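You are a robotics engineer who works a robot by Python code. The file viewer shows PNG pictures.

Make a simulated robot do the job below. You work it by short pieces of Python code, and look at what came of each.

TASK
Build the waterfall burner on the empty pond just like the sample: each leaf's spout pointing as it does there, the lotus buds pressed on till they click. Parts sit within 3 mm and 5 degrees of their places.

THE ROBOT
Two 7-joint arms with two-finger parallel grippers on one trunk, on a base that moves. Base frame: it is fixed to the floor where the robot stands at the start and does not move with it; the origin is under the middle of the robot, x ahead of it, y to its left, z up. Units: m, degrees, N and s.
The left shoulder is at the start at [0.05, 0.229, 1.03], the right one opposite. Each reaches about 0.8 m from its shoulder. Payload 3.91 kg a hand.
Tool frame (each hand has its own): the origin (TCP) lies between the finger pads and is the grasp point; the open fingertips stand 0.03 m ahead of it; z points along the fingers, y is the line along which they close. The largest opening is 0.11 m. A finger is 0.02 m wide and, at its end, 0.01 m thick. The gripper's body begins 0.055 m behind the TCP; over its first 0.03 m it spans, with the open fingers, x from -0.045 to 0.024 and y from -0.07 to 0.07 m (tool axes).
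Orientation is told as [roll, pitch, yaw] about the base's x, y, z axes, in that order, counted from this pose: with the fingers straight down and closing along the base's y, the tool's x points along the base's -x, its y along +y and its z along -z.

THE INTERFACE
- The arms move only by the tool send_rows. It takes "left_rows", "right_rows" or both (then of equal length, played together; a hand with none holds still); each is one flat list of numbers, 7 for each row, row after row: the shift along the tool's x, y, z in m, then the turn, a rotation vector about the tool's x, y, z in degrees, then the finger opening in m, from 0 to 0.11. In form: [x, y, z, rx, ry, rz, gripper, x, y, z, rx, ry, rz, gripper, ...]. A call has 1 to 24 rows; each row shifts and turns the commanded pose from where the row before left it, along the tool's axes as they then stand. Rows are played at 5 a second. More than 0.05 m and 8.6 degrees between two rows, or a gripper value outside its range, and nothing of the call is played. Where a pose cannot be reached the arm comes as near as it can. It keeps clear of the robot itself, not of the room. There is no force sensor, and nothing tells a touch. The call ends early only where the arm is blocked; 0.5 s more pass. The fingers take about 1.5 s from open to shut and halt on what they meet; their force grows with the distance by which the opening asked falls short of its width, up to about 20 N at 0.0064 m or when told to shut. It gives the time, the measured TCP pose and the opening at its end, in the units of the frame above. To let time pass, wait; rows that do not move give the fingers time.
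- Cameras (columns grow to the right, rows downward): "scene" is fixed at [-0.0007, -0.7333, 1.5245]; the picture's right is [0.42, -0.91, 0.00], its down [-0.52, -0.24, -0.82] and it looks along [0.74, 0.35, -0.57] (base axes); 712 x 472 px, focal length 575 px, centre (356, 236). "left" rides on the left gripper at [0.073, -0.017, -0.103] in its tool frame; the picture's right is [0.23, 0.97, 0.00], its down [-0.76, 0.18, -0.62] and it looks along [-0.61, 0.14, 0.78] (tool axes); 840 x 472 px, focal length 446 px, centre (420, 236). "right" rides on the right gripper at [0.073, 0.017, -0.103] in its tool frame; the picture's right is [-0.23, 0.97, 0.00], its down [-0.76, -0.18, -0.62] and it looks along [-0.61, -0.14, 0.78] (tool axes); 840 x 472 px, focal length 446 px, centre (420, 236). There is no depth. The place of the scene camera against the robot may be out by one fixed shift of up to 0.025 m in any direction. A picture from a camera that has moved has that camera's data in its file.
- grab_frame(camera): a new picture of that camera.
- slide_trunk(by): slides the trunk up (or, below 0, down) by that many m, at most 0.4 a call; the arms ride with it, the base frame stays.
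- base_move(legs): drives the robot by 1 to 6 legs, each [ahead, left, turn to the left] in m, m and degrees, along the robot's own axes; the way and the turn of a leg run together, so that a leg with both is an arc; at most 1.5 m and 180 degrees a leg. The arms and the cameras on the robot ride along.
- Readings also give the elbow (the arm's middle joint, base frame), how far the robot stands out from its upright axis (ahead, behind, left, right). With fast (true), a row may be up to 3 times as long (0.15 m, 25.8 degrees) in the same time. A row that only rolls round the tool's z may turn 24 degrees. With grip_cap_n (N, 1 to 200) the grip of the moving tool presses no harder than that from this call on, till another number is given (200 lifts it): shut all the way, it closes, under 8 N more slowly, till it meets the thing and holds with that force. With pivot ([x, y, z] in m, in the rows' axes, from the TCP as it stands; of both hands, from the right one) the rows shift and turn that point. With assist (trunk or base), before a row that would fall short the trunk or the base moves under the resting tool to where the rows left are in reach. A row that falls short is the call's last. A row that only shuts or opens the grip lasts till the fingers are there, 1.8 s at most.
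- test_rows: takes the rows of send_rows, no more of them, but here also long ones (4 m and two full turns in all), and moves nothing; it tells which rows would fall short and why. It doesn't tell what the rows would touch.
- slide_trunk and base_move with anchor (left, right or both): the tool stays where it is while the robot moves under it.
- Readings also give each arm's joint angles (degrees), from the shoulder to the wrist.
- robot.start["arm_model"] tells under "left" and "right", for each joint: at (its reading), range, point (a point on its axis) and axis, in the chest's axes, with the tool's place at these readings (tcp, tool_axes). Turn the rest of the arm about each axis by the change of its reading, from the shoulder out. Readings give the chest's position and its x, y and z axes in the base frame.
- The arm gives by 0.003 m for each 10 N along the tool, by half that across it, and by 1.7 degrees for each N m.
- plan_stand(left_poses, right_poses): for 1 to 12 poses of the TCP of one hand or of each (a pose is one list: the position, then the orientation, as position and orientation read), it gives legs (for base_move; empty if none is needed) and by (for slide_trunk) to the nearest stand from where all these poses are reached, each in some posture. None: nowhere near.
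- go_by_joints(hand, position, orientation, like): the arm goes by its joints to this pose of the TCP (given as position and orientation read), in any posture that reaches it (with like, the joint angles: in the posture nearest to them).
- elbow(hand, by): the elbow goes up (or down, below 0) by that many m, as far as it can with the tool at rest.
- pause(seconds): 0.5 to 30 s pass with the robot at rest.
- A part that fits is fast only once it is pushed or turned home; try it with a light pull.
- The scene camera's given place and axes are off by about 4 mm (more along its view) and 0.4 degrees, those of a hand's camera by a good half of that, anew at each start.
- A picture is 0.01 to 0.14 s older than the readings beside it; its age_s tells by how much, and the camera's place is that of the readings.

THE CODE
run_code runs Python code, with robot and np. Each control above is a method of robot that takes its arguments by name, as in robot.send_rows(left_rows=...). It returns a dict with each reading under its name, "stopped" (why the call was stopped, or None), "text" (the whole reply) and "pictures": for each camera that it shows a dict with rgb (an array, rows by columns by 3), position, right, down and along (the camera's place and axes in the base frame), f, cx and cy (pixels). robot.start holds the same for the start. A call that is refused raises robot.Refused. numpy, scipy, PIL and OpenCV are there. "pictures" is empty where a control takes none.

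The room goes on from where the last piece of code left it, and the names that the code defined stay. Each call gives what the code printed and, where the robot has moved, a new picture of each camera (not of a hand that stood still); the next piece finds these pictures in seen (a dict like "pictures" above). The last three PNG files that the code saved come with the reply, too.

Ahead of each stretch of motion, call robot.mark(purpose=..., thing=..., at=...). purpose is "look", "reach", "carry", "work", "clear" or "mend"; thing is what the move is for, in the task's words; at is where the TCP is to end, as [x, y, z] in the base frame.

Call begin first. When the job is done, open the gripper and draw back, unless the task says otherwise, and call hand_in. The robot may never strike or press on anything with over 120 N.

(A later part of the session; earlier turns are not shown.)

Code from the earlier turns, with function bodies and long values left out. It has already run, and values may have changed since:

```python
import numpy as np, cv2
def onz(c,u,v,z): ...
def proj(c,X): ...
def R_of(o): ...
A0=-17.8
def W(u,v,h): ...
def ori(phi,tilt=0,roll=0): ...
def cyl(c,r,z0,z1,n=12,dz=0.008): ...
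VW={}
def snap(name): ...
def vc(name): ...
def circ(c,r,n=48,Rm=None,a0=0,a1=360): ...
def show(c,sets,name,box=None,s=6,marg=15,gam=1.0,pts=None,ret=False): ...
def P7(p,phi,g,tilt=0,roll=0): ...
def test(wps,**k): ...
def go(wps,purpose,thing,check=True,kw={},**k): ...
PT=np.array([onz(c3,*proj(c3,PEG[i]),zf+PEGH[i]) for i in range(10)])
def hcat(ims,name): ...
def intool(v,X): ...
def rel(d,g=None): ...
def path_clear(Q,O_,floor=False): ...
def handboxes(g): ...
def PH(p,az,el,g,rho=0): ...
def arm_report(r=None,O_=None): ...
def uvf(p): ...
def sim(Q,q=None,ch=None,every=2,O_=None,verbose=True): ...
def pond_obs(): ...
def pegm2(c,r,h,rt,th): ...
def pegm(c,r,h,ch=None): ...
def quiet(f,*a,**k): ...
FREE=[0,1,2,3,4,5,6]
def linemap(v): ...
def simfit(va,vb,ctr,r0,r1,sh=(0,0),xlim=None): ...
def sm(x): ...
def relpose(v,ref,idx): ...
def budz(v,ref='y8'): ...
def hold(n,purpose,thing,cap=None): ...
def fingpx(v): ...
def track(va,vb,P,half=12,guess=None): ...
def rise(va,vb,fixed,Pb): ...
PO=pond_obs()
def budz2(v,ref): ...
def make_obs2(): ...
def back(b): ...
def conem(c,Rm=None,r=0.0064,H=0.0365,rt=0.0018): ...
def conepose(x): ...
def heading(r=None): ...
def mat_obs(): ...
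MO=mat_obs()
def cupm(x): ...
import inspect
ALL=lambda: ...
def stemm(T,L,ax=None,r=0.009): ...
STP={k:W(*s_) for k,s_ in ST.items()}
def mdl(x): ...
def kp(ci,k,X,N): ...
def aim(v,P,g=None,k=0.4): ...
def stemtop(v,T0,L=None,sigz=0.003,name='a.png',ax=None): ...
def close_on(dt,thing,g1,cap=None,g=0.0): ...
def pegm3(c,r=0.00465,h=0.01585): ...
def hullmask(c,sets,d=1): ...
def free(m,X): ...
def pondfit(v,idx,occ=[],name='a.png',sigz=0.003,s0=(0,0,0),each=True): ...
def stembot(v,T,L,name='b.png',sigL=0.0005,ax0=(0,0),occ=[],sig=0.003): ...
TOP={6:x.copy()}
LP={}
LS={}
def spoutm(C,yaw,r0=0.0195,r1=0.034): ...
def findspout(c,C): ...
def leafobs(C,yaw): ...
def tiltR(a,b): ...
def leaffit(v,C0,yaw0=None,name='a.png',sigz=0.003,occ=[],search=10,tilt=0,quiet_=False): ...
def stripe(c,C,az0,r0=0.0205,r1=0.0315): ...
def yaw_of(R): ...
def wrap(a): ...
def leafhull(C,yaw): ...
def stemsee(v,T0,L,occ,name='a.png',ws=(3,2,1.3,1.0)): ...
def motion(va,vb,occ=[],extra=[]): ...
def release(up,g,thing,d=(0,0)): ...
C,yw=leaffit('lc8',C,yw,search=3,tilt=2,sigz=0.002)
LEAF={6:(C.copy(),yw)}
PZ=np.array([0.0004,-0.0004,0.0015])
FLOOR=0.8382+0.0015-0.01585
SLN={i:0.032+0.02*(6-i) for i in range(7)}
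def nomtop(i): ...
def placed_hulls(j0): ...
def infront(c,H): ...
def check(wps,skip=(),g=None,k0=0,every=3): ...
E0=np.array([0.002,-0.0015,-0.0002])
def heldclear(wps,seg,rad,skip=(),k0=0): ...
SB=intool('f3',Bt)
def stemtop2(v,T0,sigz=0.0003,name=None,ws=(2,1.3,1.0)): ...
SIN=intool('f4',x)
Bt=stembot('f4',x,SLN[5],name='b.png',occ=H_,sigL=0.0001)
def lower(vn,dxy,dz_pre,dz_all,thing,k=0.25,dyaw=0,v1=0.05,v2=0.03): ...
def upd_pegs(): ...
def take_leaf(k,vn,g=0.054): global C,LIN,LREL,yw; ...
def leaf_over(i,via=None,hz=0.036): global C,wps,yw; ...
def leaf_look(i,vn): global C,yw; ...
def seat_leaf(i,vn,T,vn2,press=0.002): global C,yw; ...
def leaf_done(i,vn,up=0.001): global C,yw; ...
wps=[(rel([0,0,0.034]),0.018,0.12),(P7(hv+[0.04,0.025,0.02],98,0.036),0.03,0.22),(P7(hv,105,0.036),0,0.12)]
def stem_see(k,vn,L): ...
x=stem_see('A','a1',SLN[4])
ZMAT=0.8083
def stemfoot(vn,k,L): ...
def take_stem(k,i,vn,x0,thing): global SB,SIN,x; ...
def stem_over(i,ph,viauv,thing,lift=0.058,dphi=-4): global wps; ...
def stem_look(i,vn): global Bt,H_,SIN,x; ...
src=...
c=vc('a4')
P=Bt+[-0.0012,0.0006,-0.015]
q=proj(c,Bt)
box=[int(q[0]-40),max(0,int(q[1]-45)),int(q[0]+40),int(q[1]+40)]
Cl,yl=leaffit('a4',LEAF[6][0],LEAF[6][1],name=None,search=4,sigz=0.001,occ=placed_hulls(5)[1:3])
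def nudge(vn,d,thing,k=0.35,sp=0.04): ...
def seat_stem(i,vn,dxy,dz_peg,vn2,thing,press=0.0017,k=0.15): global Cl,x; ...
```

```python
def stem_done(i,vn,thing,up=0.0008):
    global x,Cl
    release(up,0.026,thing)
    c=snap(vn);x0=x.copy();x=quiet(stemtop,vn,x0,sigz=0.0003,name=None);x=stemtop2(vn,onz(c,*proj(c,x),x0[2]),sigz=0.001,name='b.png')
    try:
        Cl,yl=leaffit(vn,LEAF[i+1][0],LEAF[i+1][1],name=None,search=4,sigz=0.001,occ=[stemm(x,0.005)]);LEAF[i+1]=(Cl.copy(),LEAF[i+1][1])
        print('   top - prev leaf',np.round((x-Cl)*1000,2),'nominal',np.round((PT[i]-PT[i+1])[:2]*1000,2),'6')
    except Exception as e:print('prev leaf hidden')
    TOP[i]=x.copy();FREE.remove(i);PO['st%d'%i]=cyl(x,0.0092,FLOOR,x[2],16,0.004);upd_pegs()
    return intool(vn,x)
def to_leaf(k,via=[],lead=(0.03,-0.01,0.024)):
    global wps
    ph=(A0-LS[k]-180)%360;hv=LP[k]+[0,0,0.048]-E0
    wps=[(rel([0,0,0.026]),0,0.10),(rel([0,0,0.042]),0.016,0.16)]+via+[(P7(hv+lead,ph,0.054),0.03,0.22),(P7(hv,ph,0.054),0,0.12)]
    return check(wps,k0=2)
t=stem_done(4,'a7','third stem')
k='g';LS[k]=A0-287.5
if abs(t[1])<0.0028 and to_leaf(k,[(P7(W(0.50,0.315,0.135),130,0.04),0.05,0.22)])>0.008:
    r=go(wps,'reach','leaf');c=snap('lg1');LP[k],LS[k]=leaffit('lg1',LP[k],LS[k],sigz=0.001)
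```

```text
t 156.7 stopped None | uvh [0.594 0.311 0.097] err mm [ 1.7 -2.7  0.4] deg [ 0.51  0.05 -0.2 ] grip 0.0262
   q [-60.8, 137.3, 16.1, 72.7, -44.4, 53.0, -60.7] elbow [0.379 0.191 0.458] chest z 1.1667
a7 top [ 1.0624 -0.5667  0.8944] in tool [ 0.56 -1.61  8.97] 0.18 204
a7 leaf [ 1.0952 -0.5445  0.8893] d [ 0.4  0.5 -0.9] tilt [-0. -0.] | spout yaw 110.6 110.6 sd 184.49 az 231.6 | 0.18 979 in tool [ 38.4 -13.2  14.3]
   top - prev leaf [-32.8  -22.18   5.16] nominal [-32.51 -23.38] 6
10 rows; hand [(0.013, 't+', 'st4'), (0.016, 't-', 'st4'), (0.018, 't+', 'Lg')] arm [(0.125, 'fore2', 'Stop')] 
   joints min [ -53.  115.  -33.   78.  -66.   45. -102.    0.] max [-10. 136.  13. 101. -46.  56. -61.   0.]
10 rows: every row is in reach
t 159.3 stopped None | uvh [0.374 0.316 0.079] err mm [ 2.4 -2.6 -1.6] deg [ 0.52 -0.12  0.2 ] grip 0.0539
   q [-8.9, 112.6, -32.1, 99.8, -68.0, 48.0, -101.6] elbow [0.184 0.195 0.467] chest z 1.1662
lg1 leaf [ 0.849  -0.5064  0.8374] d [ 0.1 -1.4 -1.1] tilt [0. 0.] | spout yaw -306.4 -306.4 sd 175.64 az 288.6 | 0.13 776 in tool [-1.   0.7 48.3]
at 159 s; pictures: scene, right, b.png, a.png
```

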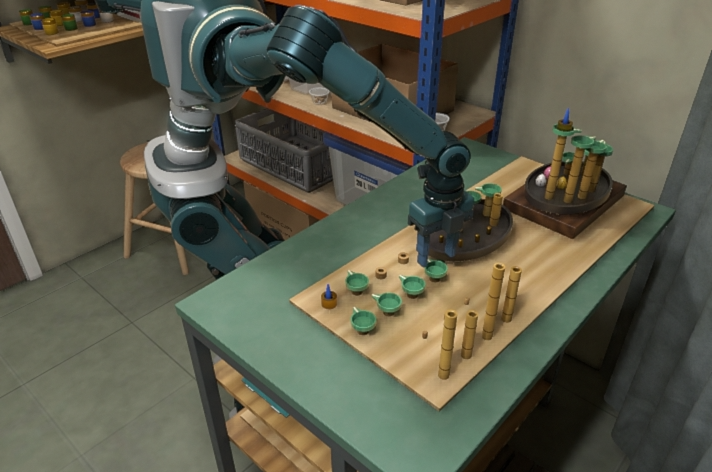

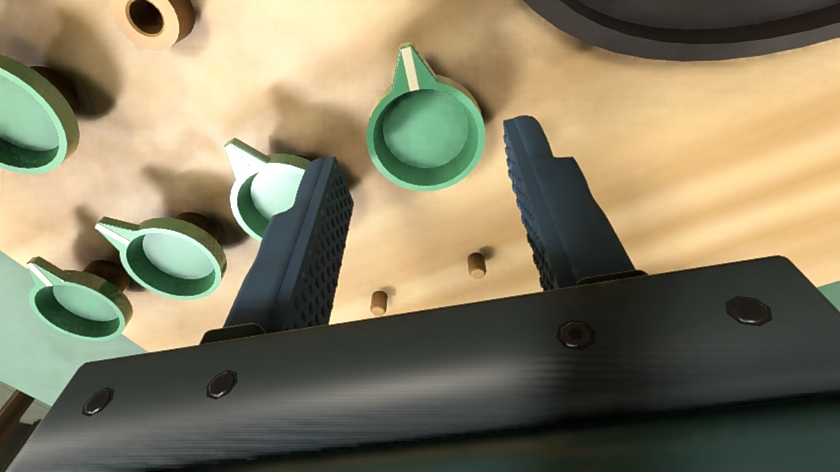

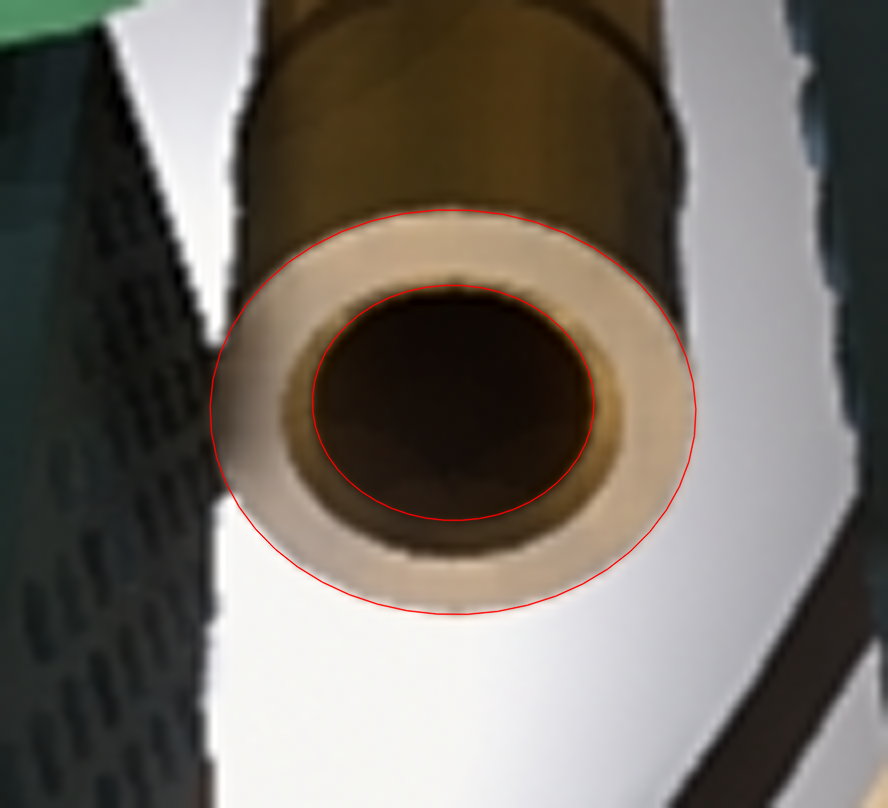

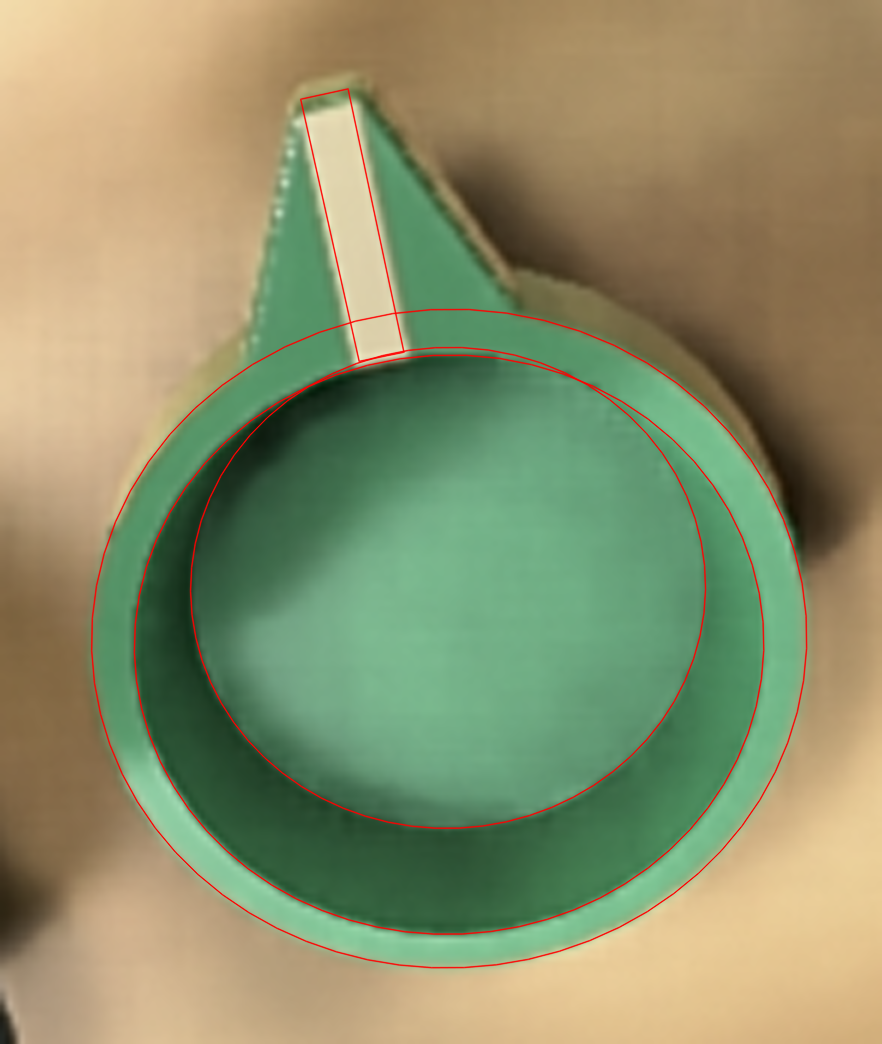

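```python
src=inspect.getsource(take_leaf).replace("dt=[t[0],t[1],0] if np.hypot(t[0],t[1])>0.0008 else [0,0,0]","dt=[0,0.7*t[1],0] if abs(t[1])>0.0009 else [0,0,0]");exec(src)
src=inspect.getsource(take_stem).replace("dt=[t[0],t[1],0] if np.hypot(t[0],t[1])>0.0007 else [0,0,0]","dt=[0,0.7*t[1],0] if abs(t[1])>0.0008 else [0,0,0]");exec(src)
LP['e'],LS['e']=leaffit('lg1',LP['e'],LS['e'],sigz=0.0005,name=None);MO['Le']=leafobs(LP['e'],LS['e'])
E0=np.array([0.0023,-0.002,0.0])
take_leaf('g','lg1')
if abs(leaffit.tilt).max()<2 and leaf_over(4)>0.006:
    r=go(wps,'carry','leaf');est=leaf_look(4,'lg4')
```

```text
lg1 leaf [ 0.7259 -0.4624  0.8374] d [ 1.9 -0.7 -1.1] tilt [-0.  0.] | spout yaw 87.8 87.7 sd 111.66 az 254.4 | 0.15 572 in tool [ -35.8 -125.3   48.2]
[(0.004, 't-', 'Lf'), (0.017, 'f-', 'Lf'), (0.026, 't+', 'rim')]
3 rows: every row is in reach
t 160.3 stopped None | uvh [0.374 0.317 0.052] err mm [ 2.6 -2.2  0.7] deg [ 0.52 -0.13  0.1 ] grip 0.0539
   q [-13.5, 108.2, -28.5, 97.8, -72.3, 47.3, -99.7] elbow [0.181 0.203 0.442] chest z 1.1662
lg2 leaf [ 0.849  -0.5065  0.8378] d [ 0.1 -0.1  0.5] tilt [-0.  0.] | spout yaw -306.5 -306.5 sd 196.68 az 288.7 | 0.15 855 in tool [-0.3 -0.4 20.7]
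t 161.2 stopped None | uvh [0.374 0.317 0.052] err mm [ 2.7 -2.3  0.6] deg [ 0.52 -0.12  0.2 ] grip 0.0435
   q [-13.5, 108.2, -28.5, 97.8, -72.4, 47.2, -99.7] elbow [0.181 0.203 0.442] chest z 1.1662
lg3 leaf [ 0.8494 -0.5069  0.8377] d [ 0.4 -0.5 -0.1] tilt [0.  0.1] | spout yaw -306.3 -306.2 sd 183.7 az 288.5 | 0.16 729 in tool [-0.4  0.  20.7]
in hand [-0.4  0.  20.7] spout rel 178.95
phi 125.0
10 rows; hand [(0.027, 't-', 'Lf'), (0.029, 't+', 'st4'), (0.031, 't-', 'st4')] arm [(0.125, 'fore2', 'Stop')] 
   joints min [ -52.  114.  -35.   77.  -67.   48. -102.    0.] max [ -4. 137.  14. 102. -45.  58. -79.   0.]
   held [(0.024, 'st4'), (0.028, 'lf5'), (0.043, 'st5'), (0.05, 'lf6')]
   held [(0.012, 'st4'), (0.02, 'lf5'), (0.04, 'st5'), (0.051, 'lf6')]
10 rows: every row is in reach
t 163.7 stopped None | uvh [0.597 0.31  0.145] err mm [ 3.4 -3.6  0.2] deg [ 0.14 -0.02  0.25] grip 0.0435
   q [-54.2, 135.8, 17.5, 74.6, -47.4, 58.9, -79.0] elbow [0.36  0.188 0.478] chest z 1.1667
lg4 leaf [ 1.0637 -0.5688  0.9307] d [-0.   0.   0.2] tilt [-0.3  0.2] | spout yaw 36.2 36.3 sd 192.14 az 306.0 | 0.16 640 in tool [-0.4 -0.  20.5]
lg4 leaf [ 1.0943 -0.5457  0.8896] d [-0.9 -1.2  0.3] tilt [ 0. -0.] | spout yaw 110.6 110.6 sd 184.44 az 231.6 | 0.12 507 in tool [37.9  0.3 61.7]
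lg4 pegs [0, 1] shift mm [-0.35 -1.25  0.49] yaw -0.34 0.21 121
   stem top - leaf by prev leaf [ -2.16   0.96 -35.94]
   stem top - leaf by pegs [ -2.51  -0.88 -36.28]
   stem top - leaf by reading [ -1.3    2.15 -36.28]
   spout err 0.13
at 164 s; pictures: scene, right, a.png
```

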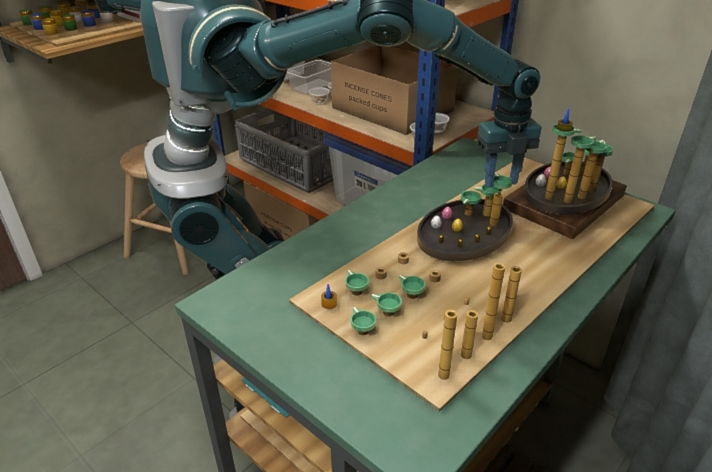

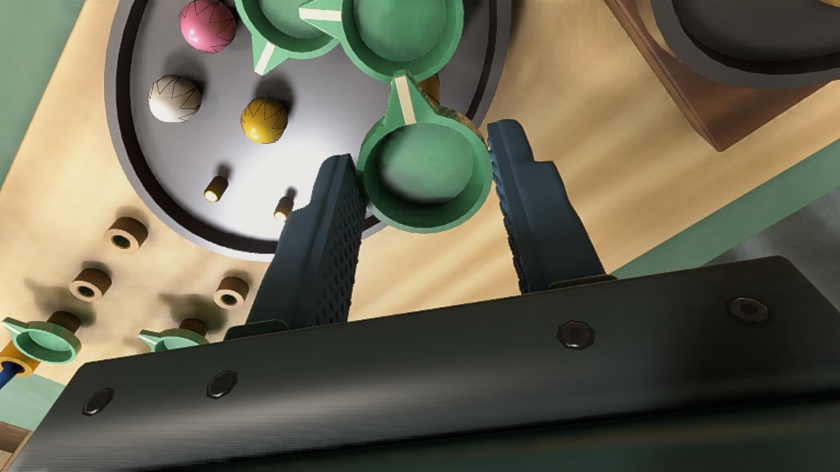

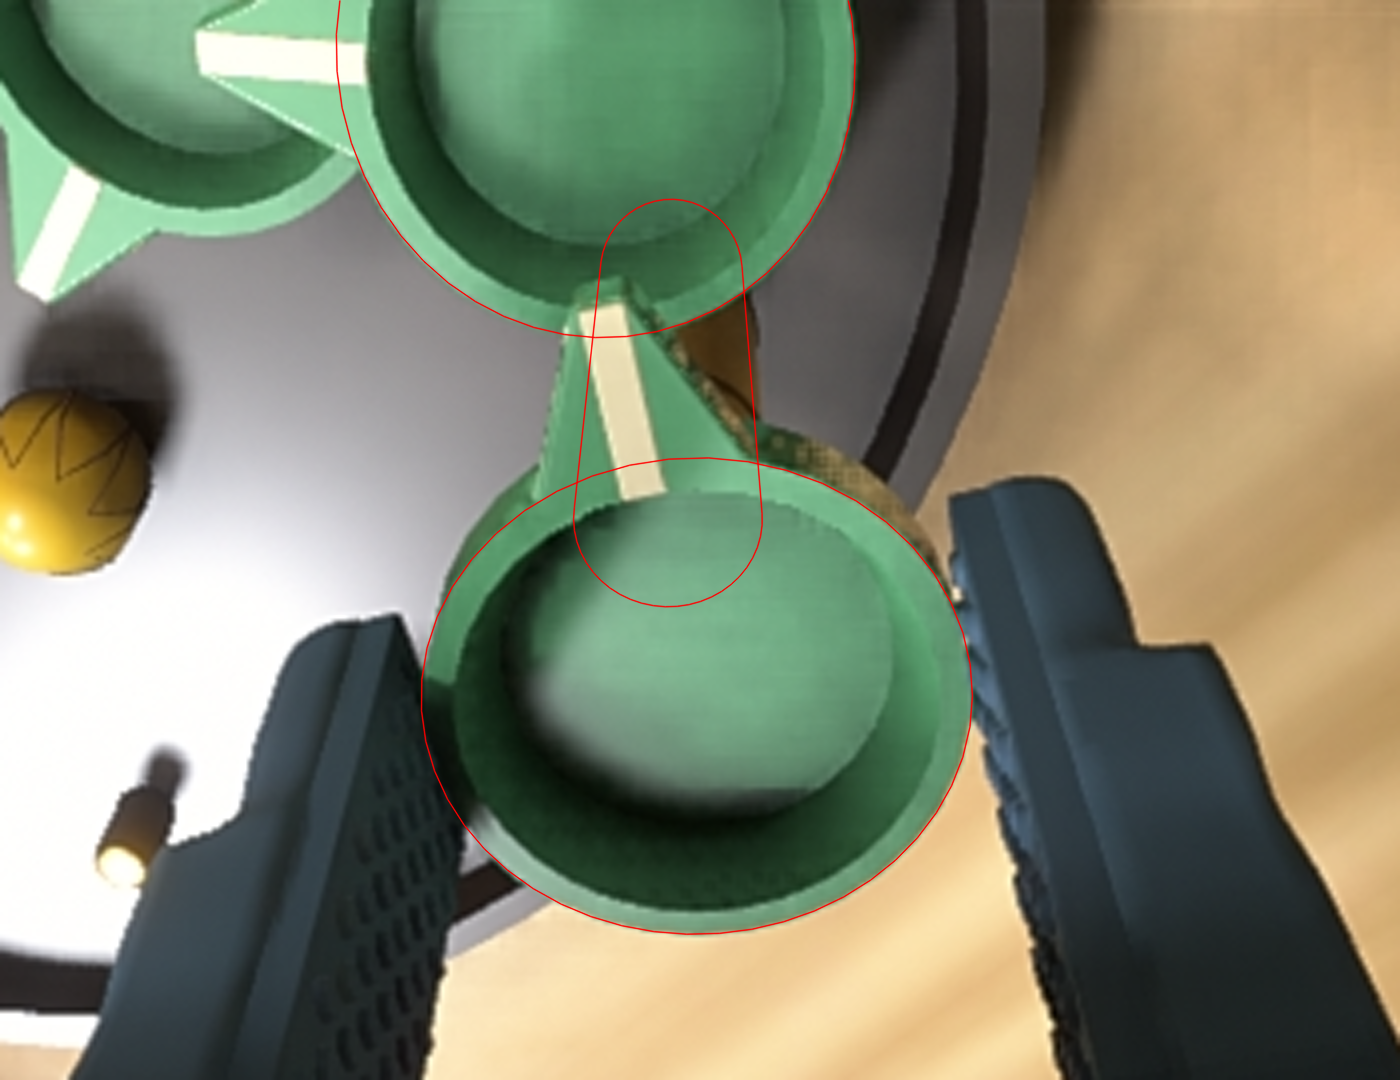

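```python
seat_leaf(4,'lg4',C+[-0.0019,0.0009,-0.0360],'lg5')
```

```text
5 rows: every row is in reach
t 164.9 stopped None | uvh [0.596 0.308 0.123] err mm [ 4.4 -2.   2. ] deg [ 0.04 -0.22 -0.22] grip 0.0435
   q [-56.7, 135.6, 17.4, 74.8, -47.7, 56.1, -78.4] elbow [0.366 0.194 0.469] chest z 1.1668
lg5 leaf [ 1.0627 -0.5672  0.9088] d [-0.1  0.   0.1] tilt [-0.2 -0.1] | spout yaw 35.6 35.7 sd 183.96 az 306.6 | 0.15 642 in tool [-0.5 -0.  20.6]
lg5 leaf [ 1.0956 -0.5456  0.8889] d [ 0.5 -1.  -0.3] tilt [-0. -0.] | spout yaw 110.5 110.5 sd 185.23 az 231.7 | 0.2 605 in tool [38.9  2.3 40.6]
   leaf - prev leaf [-32.95 -21.68  19.9 ] nominal [-32.51 -23.38] 20 | leaf - stem top [ 0.31 -0.55 14.43] spout err -0.48
at 165 s; pictures: scene, right
```

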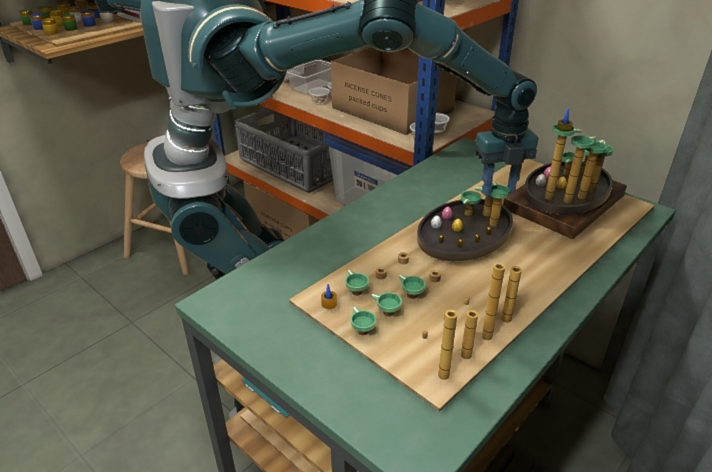

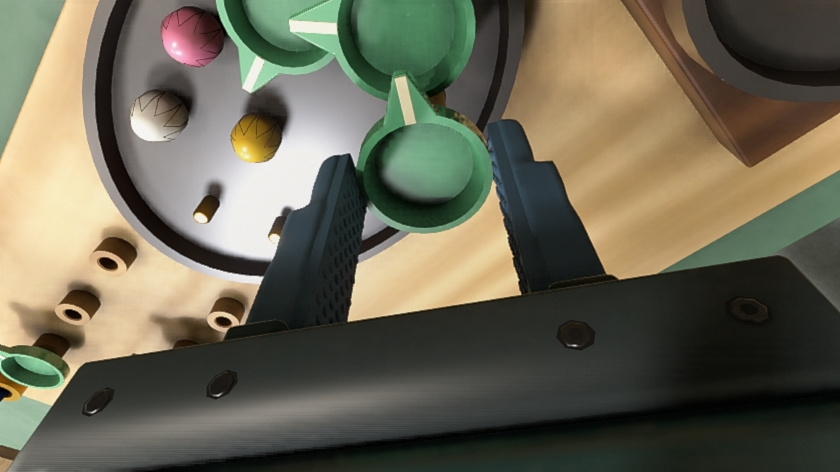

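```python
leaf_done(4,'lg6')
ims=[]
for k,i,vn in(('C',3,'a3'),('E',2,'a3')):
    T_,im_=stemfoot(vn,k,SLN[i]);ims.append(im_);STP[k]=T_;MO[k]=cyl(T_,0.0095,ZMAT,T_[2],12,0.005)
hcat(ims,'b.png')
for ph in(140,155,170,180):print(ph,path_clear([P7(STP['C']+[0,0,0.010],ph,0.028),P7(STP['C']+[0,0,0.048],ph,0.036)],{k_:v_ for k_,v_ in ALL().items() if k_!='C'}))
hv=STP['C']+[0,0,0.048]-E0
wps=[(rel([0,0,0.036]),0.02,0.12),(P7(W(0.285,0.395,0.165),166,0.036),0.05,0.22),(P7(hv+[0,0,0.012],170,0.036),0.011,0.15),(P7(hv,170,0.036),0,0.10)]
check(wps,k0=2);test(wps)
```

```text
t 165.6 stopped None | uvh [0.594 0.309 0.122] err mm [ 2.6 -2.7  0.4] deg [ 0.12 -0.16 -0.12] grip 0.056
   q [-56.8, 135.5, 17.4, 74.8, -47.7, 56.0, -78.6] elbow [0.363 0.194 0.469] chest z 1.1666
lg6 leaf [ 1.0622 -0.5668  0.909 ] d [-0.5  0.4  0.1] tilt [-0.3  0. ] | spout yaw 35.7 35.7 sd 183.07 az 306.5 | 0.17 842 in tool [ 0.5  0.3 19.5]
lg6 leaf [ 1.0952 -0.5448  0.8894] d [ 0.  -0.3  0.1] tilt [-0. -0.] | spout yaw 110.6 110.6 sd 183.4 az 231.6 | 0.18 584 in tool [40.   2.5 39.3]
   leaf - prev leaf [-33.02 -22.02  19.63] nominal [-32.51 -23.38] spout err -0.36
C foot d [0.3 0. ] 0.26 96
E foot d [ 1.1 -0.9] 0.12 201
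140 [(0.011, 'body', 'D'), (0.025, 'f+', 'D'), (0.026, 'f+', 'D')]
155 [(0.019, 'body', 'D'), (0.032, 'body', 'B'), (0.033, 'f+', 'D')]
170 [(0.023, 'body', 'D'), (0.035, 'bump', 'B'), (0.036, 'body', 'B')]
180 [(0.025, 'body', 'D'), (0.036, 'bump', 'B'), (0.037, 'body', 'B')]
13 rows; hand [(0.018, 'f+', 'D'), (0.019, 't+', 'C'), (0.021, 't+', 'D')] arm [(0.146, 'wrist', 'D')] 
   joints min [-46. 107. -46.  56. -55.  57. -82.   0.] max [  1. 132.  12.  89. -46.  68. -69.   0.]
13 rows: every row is in reach
at 166 s; pictures: scene, right, b.png
```

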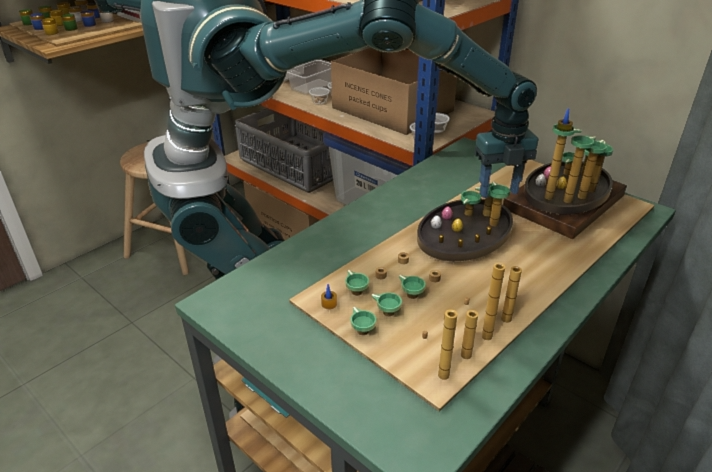

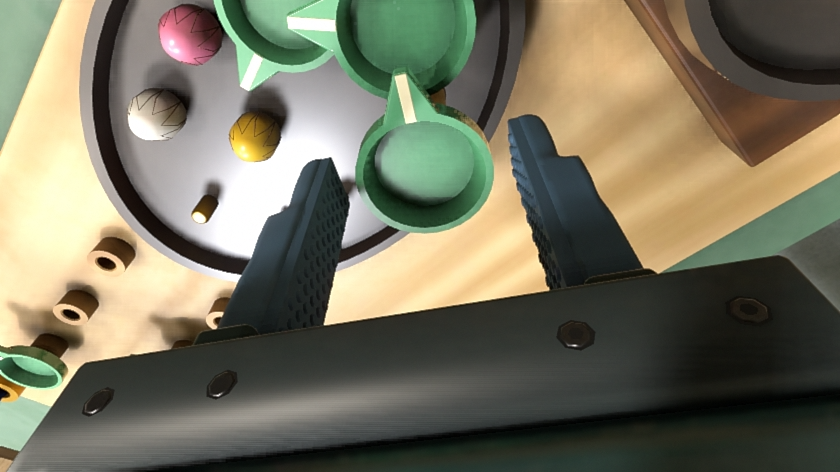

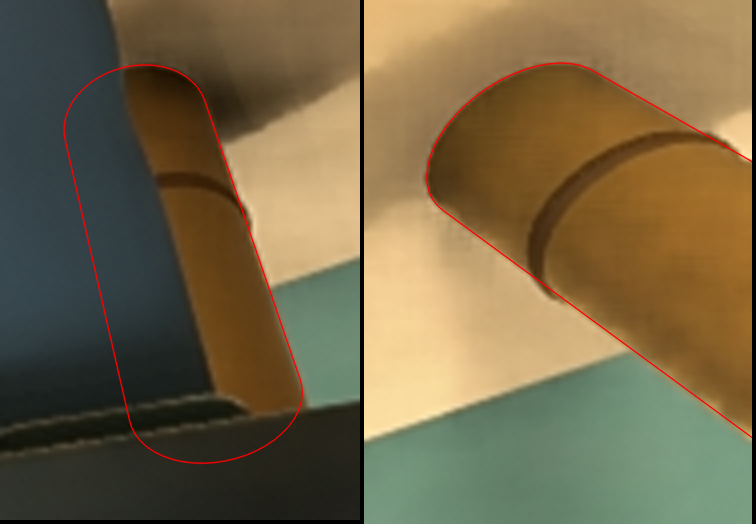

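```python
wps=[(rel([0,0,0.036]),0.02,0.12),(P7(W(0.268,0.392,0.168),168,0.036),0.05,0.22),(P7(hv+[0,0,0.012],172,0.036),0.011,0.15),(P7(hv,172,0.036),0,0.10)]
if check(wps,k0=2)>0.015:
    r=go(wps,'reach','fourth stem');arm_report(O_=ALL())
    c=snap('cc1');x=stem_see('C','cc1',SLN[3])
```

```text
14 rows; hand [(0.019, 't+', 'C'), (0.021, 't-', 'C'), (0.023, 't+', 'C')] arm [(0.146, 'wrist', 'D')] 
   joints min [-47. 106. -49.  56. -55.  56. -80.   0.] max [  4. 132.  13.  90. -45.  68. -68.   0.]
14 rows: every row is in reach
t 168.9 stopped None | uvh [0.251 0.474 0.141] err mm [ 4.4 -2.3 -0.6] deg [ 0.26 -0.25 -0.1 ] grip 0.0364
   q [-7.4, 104.6, -31.1, 54.6, -53.4, 69.8, -78.5] elbow [0.172 0.202 0.424] chest z 1.1672
   clear arm [(0.146, 'wrist', 'D'), (0.149, 'fore2', 'D')] hand [(0.019, 't+', 'C'), (0.02, 't-', 'C'), (0.037, 't+', 'D')]
cc1 top [ 0.6824 -0.617   0.9007] in tool [-1.98 -1.5  47.53] 0.11 187
cc1 bottom [ 0.6823 -0.6172  0.8096] lean mm [-0.12 -0.13 91.12] 0.38 152
at 169 s; pictures: scene, right, a.png
```

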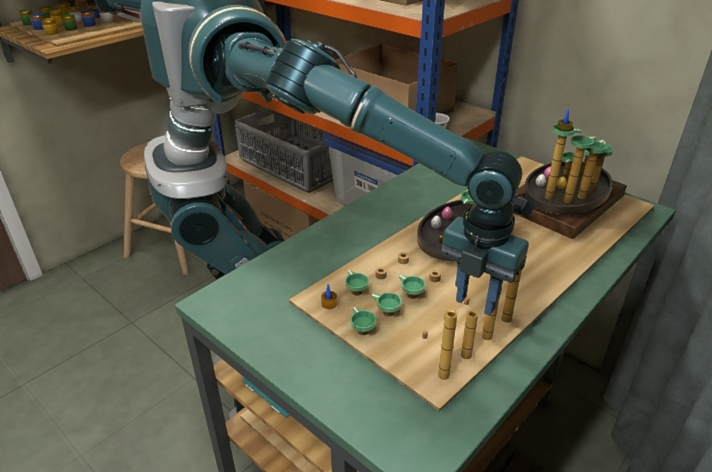

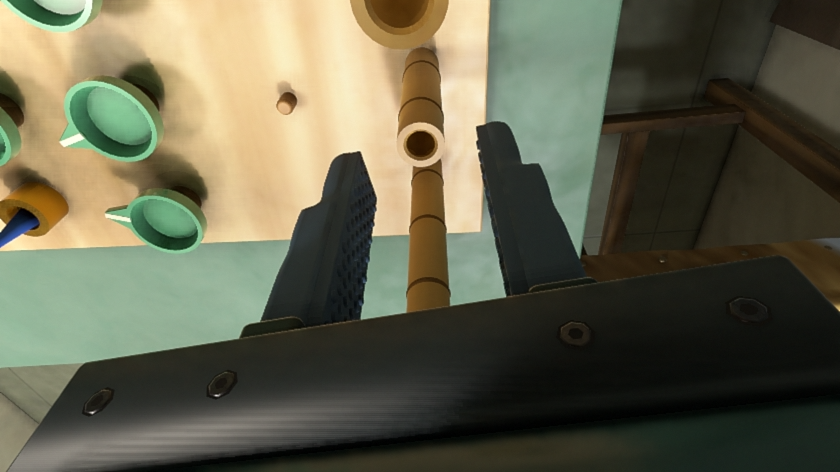

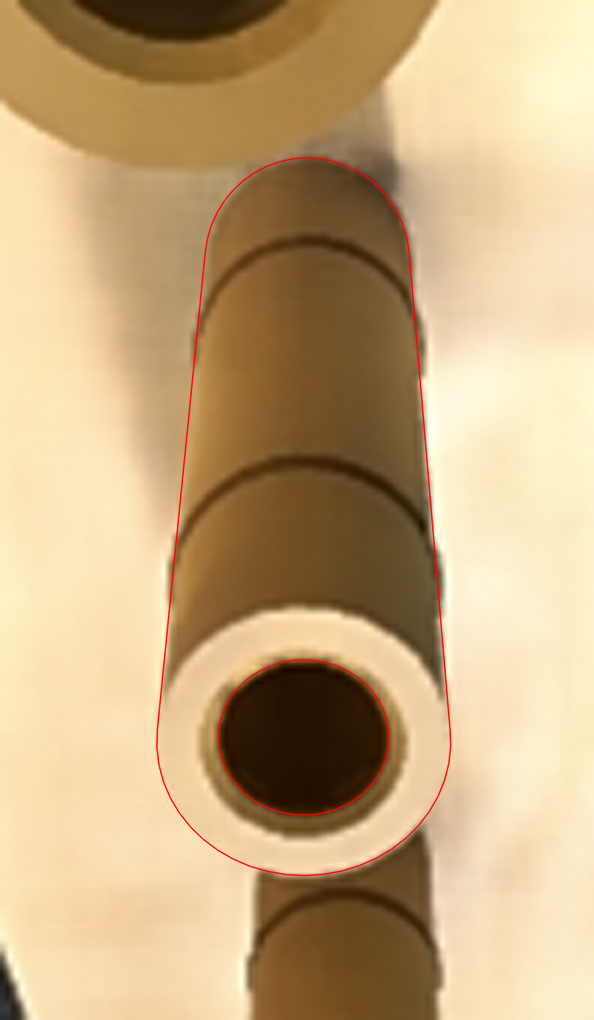

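```python
def take_stem(k,i,vn,x0,thing):
    global SIN,SB,x
    v=VW[vn];P=x0-v['R']@[0,0,0.010];q=aim(vn,P,0.028,k=0.3);qa=q.copy();qa[:3]=P
    cl=path_clear([qa],{n_:v_ for n_,v_ in ALL().items() if n_!=k});print(cl);assert cl[0][0]>0.005
    go([(q,0,0.08)],'reach',thing)
    n2=vn[:-1]+'2';snap(n2);x=quiet(stemtop,n2,x0,sigz=0.0003,name=None);x=stemtop2(n2,onz(vc(n2),*proj(vc(n2),x),x0[2]),sigz=0.0007);t=intool(n2,x)
    assert abs(t[0])<0.003 and abs(t[1])<0.003 and 0.007<t[2]<0.013,t
    dt=[0,0.7*t[1],0] if abs(t[1])>0.0008 else [0,0,0]
    close_on(dt,thing,0.024)
    n3=vn[:-1]+'3';c=snap(n3);x=stemtop2(n3,VW[n3]['p']+VW[n3]['R']@[t[0],0,t[2]],sigz=0.0003);del MO[k]
    occ=[]
    for kk in 'BCDE':
        if kk in MO and intool(n3,STP[kk])[0]>0.02:occ+=infront(c,[stemm(STP[kk],0.1,None,0.0105)])
    B=stembot(n3,x,SLN[i],name='a.png',sigL=0.0001,occ=occ,sig=0.0007 if occ else 0.003)
    SIN=intool(n3,x);SB=intool(n3,B);print('in hand top',np.round(SIN*1000,1),'bottom',np.round(SB*1000,1))
take_stem('C',3,'cc1',x,'fourth stem');arm_report(O_=ALL())
```

```text
[(0.024, 'body', 'D'), (0.036, 'bump', 'B'), (0.036, 'body', 'B')]
4 rows: every row is in reach
t 170.1 stopped None | uvh [0.247 0.473 0.103] err mm [ 1.6 -2.3 -1.3] deg [ 0.26 -0.25 -0.2 ] grip 0.028
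   q [-10.6, 99.9, -27.5, 53.3, -56.8, 67.4, -78.2] elbow [0.168 0.207 0.399] chest z 1.1671
cc2 top [ 0.6821 -0.6172  0.9002] in tool [ 0.69 -0.35  8.95] 0.13 226
t 171.1 stopped None | uvh [0.247 0.473 0.103] err mm [ 1.5 -2.4 -0.8] deg [ 0.26 -0.25 -0.2 ] grip 0.017
   q [-10.6, 99.9, -27.6, 53.4, -56.7, 67.4, -78.2] elbow [0.168 0.207 0.399] chest z 1.1671
cc3 top [ 0.6821 -0.6175  0.9006] in tool [ 0.87 -0.14  8.96] 0.1 140
cc3 bottom [ 0.6821 -0.6175  0.8086] lean mm [-0. -0. 92.] 0.49 19
in hand top [ 0.9 -0.1  9. ] bottom [  0.5   0.3 101. ]
   clear arm [(0.108, 'wrist', 'D'), (0.113, 'fore2', 'D')] hand [(0.026, 'body', 'D'), (0.034, 'body', 'B'), (0.035, 'bump', 'B')]
at 171 s; pictures: scene, right, a.png
```

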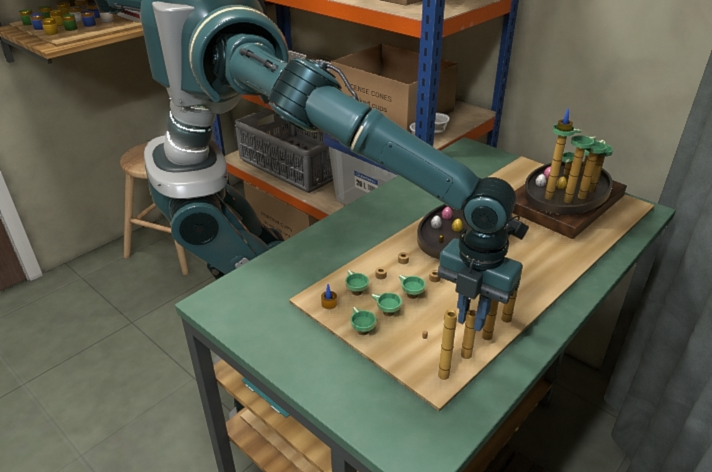

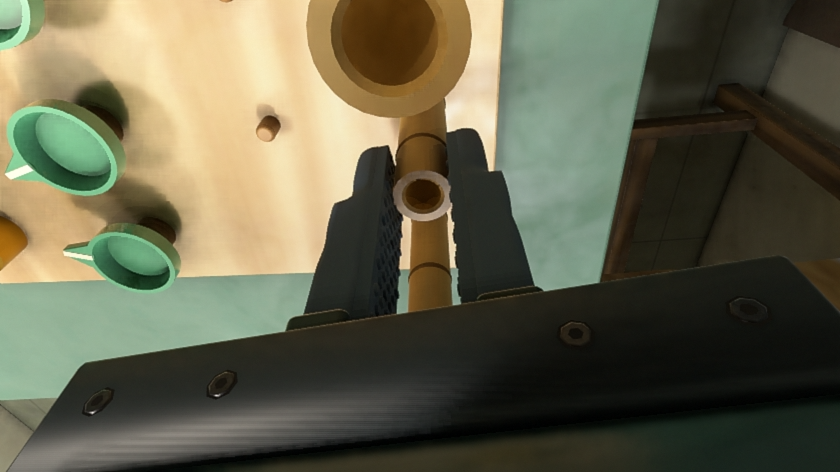

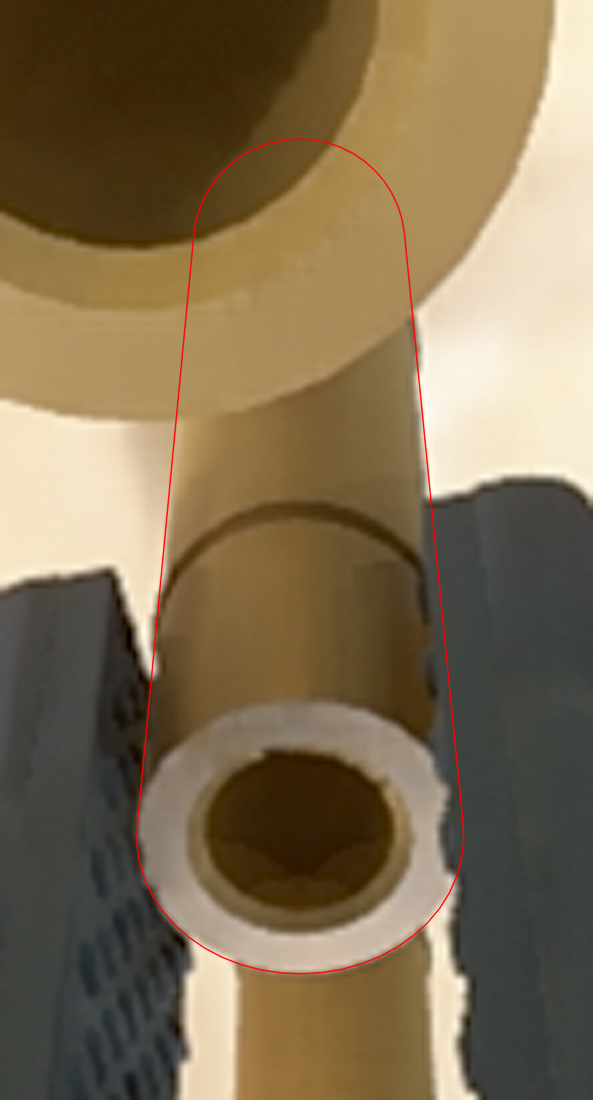

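```python
def stem_over(i,ph,viauv,thing,lift=0.058,dphi=-2,mid=[]):
    global wps
    R_=R_of(ori(ph));hv=PT[i]+PZ+[0,0,0.012]-R_@SB-E0
    via=W(*viauv,0);via[2]=hv[2]+0.016;M=[]
    for (u_,v_,p_) in mid:
        m_=W(u_,v_,0);m_[2]=via[2]+0.002;M.append((P7(m_,p_,0),0.05,0.22))
    wps=[(rel([0,0,0.02]),0,0.06),(rel([0,0,lift]),0.03,0.16)]+M+[(P7(via,ph+dphi,0),0.03,0.22),(P7(hv,ph,0),0,0.09)]
    a=check(wps,g=0.018);b=heldclear(wps,[SIN,SB],0.0095);return min(a,b)
E0=np.array([0.0026,-0.0026,0.0003])
if stem_over(3,183,(0.515,0.332),'fourth stem',mid=[(0.272,0.392,174)])>0.006:
    r=go(wps,'carry','fourth stem');est=stem_look(3,'cc4')
```

```text
14 rows; hand [(0.016, 't-', 'lf4'), (0.02, 't-', 'lf4'), (0.021, 't+', 'lf4')] arm [(0.113, 'wrist', 'D')] 
   joints min [-46. 102. -49.  55. -54.  52. -79.   0.] max [  4. 138.   2.  90. -39.  68. -28.   0.]
   held [(0.008, 'lf4'), (0.012, 'pegs'), (0.021, 'st4'), (0.032, 'rim')]
14 rows: every row is in reach
t 174.4 stopped None | uvh [0.557 0.321 0.147] err mm [ 2.9 -3.5  0.9] deg [0.44 0.05 0.1 ] grip 0.0169
   q [-46.9, 135.6, 5.4, 79.6, -41.7, 54.6, -26.7] elbow [0.342 0.186 0.5  ] chest z 1.1677
cc4 top [ 1.0231 -0.5667  0.9439] in tool [ 0.77 -0.15  8.96] 0.14 137
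cc4 bottom [ 1.0228 -0.5664  0.8519] lean mm [-0.33  0.38 92.  ] 0.47 123
   bottom in tool [  0.52   0.32 100.96] was [  0.52   0.32 100.96]
no pegs none in view
own peg hidden
cc4 leaf [ 1.0618 -0.5679  0.9099] d [-0.5 -1.1  0.9] tilt [-0.  0.] | spout yaw 35.9 36.0 sd 123.36 az 306.3 | 0.16 729 in tool [ 37.4 -12.4  43.1]
   peg - bottom by prev leaf [ -0.85   0.15 -12.23]
   peg - bottom by reading [ -0.31  -0.13 -12.29]
at 174 s; pictures: scene, right, a.png
```

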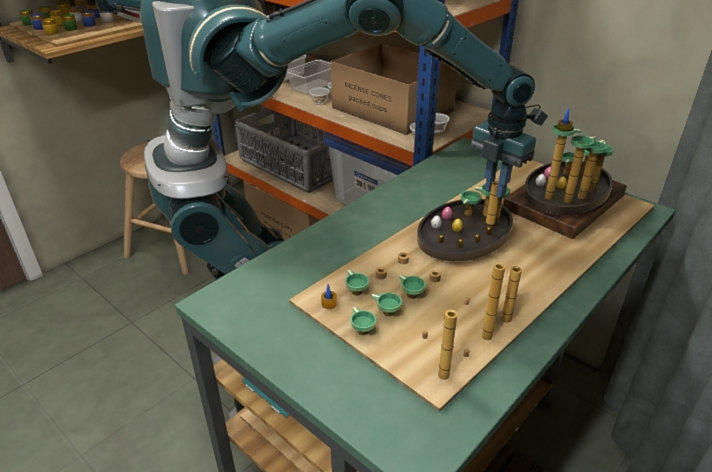

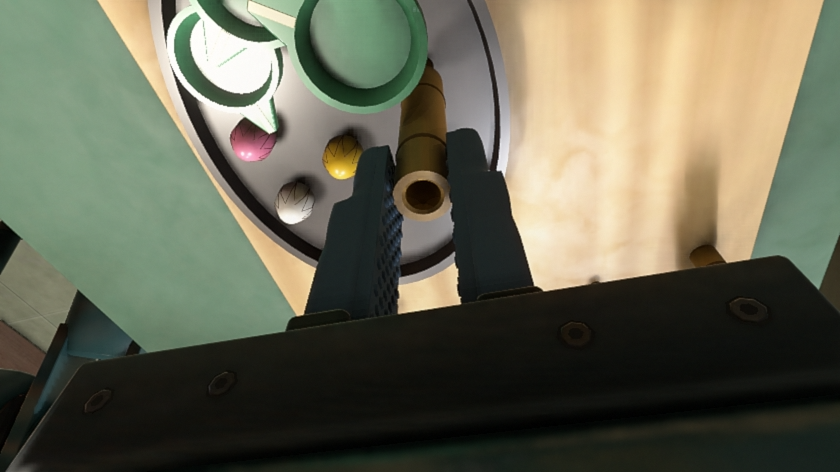

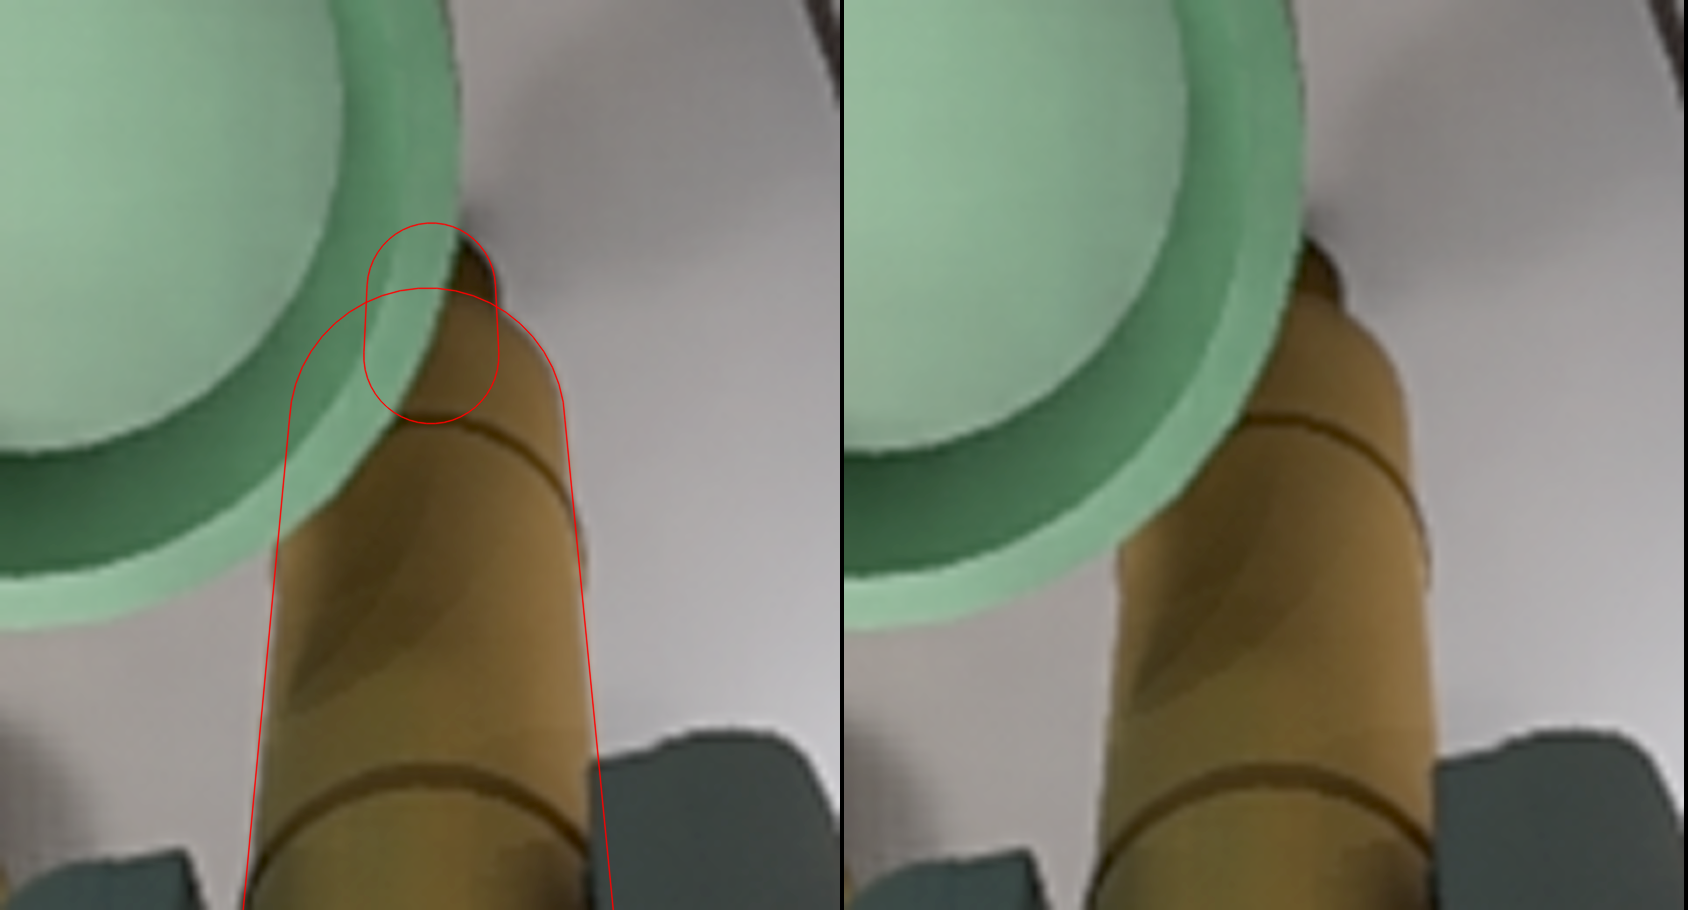

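```python
seat_stem(3,'cc4',(-0.0003,-0.0005),-0.0123,'cc5','fourth stem',k=0.4)
```

```text
6 rows: every row is in reach
t 176.0 stopped None | uvh [0.559 0.322 0.117] err mm [ 4.1 -3.9  1.2] deg [0.44 0.05 0.2 ] grip 0.0173
   q [-51.8, 135.5, 6.7, 78.3, -41.7, 51.6, -27.0] elbow [0.352 0.191 0.484] chest z 1.1677
cc5 top [ 1.0256 -0.5686  0.9167] in tool [2.07 0.08 7.28] 0.18 140
cc5 leaf [ 1.062  -0.5679  0.9093] d [-0.2 -1.1  0.3] tilt [-0.  0.] | spout yaw 36.4 36.3 sd 68.28 az 305.8 | 0.19 976 in tool [ 35.9 -13.4  14.7]
   top - prev leaf [-36.44  -0.67   7.37] nominal [-39.83   1.73] 6
at 176 s; pictures: scene, right
```

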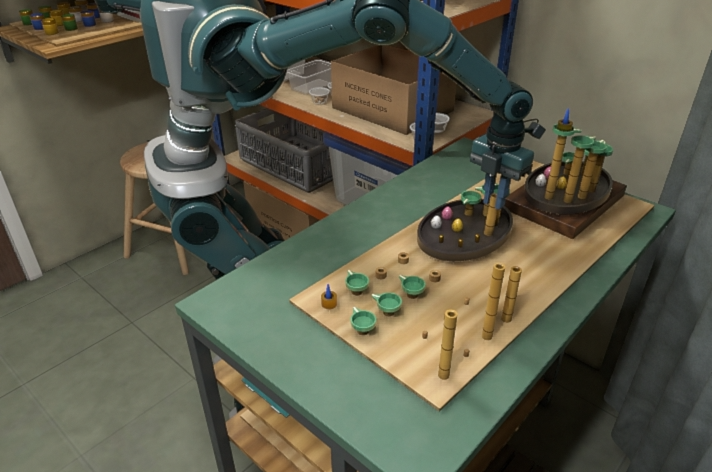

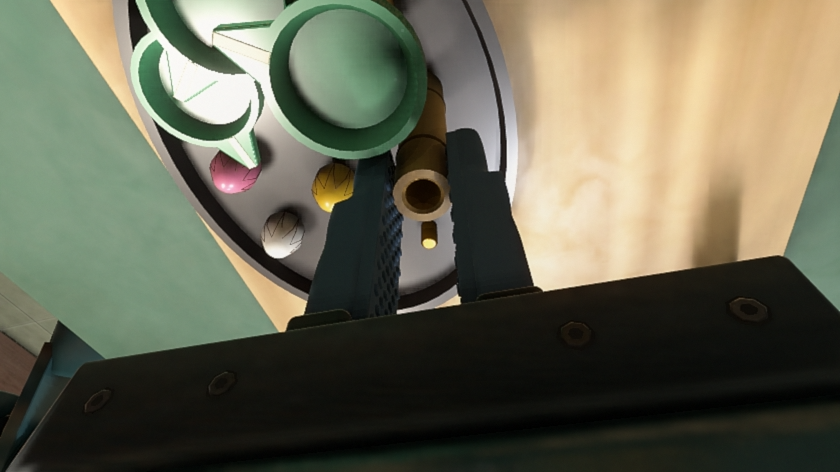

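```python
v=VW['cc5'];c=vc('cc5');x=stemtop2('cc5',v['p']+v['R']@SIN,sigz=0.00005)
a=show(c,[circ(x,0.009),circ(x-[0,0,0.001],0.00525)],None,box=[385,120,465,230],s=7,ret=True,gam=0.7)
v4=VW['cc4'];x4=v4['p']+v4['R']@SIN
b=show(vc('cc4'),[circ(x4,0.009),circ(x4-[0,0,0.001],0.00525)],None,box=[385,120,465,230],s=7,ret=True,gam=0.7)
hcat([b,a],'a.png');print(np.round((x-Cl)*1000,2),np.round((x-nomtop(3))*1000,2))
PP=pondfit('cc5',[1,2],[stemm(x,0.03)],s0=(0.0004,-0.0004,0.0008),sigz=0.0003,each=False);print(np.round((x-PP[3])*1000,2))
```

```text
cc5 top [ 1.0246 -0.568   0.915 ] in tool [ 0.96 -0.09  8.95] 0.4 140
[-37.42  -0.11   5.7 ] [ 2.17 -1.57 -0.83]
cc5 pegs [1] shift mm [ 0.56 -0.9   0.78] yaw 0.0 0.25 63
[ 2.   -1.07 76.09]
at 176 s; pictures: a.png
```

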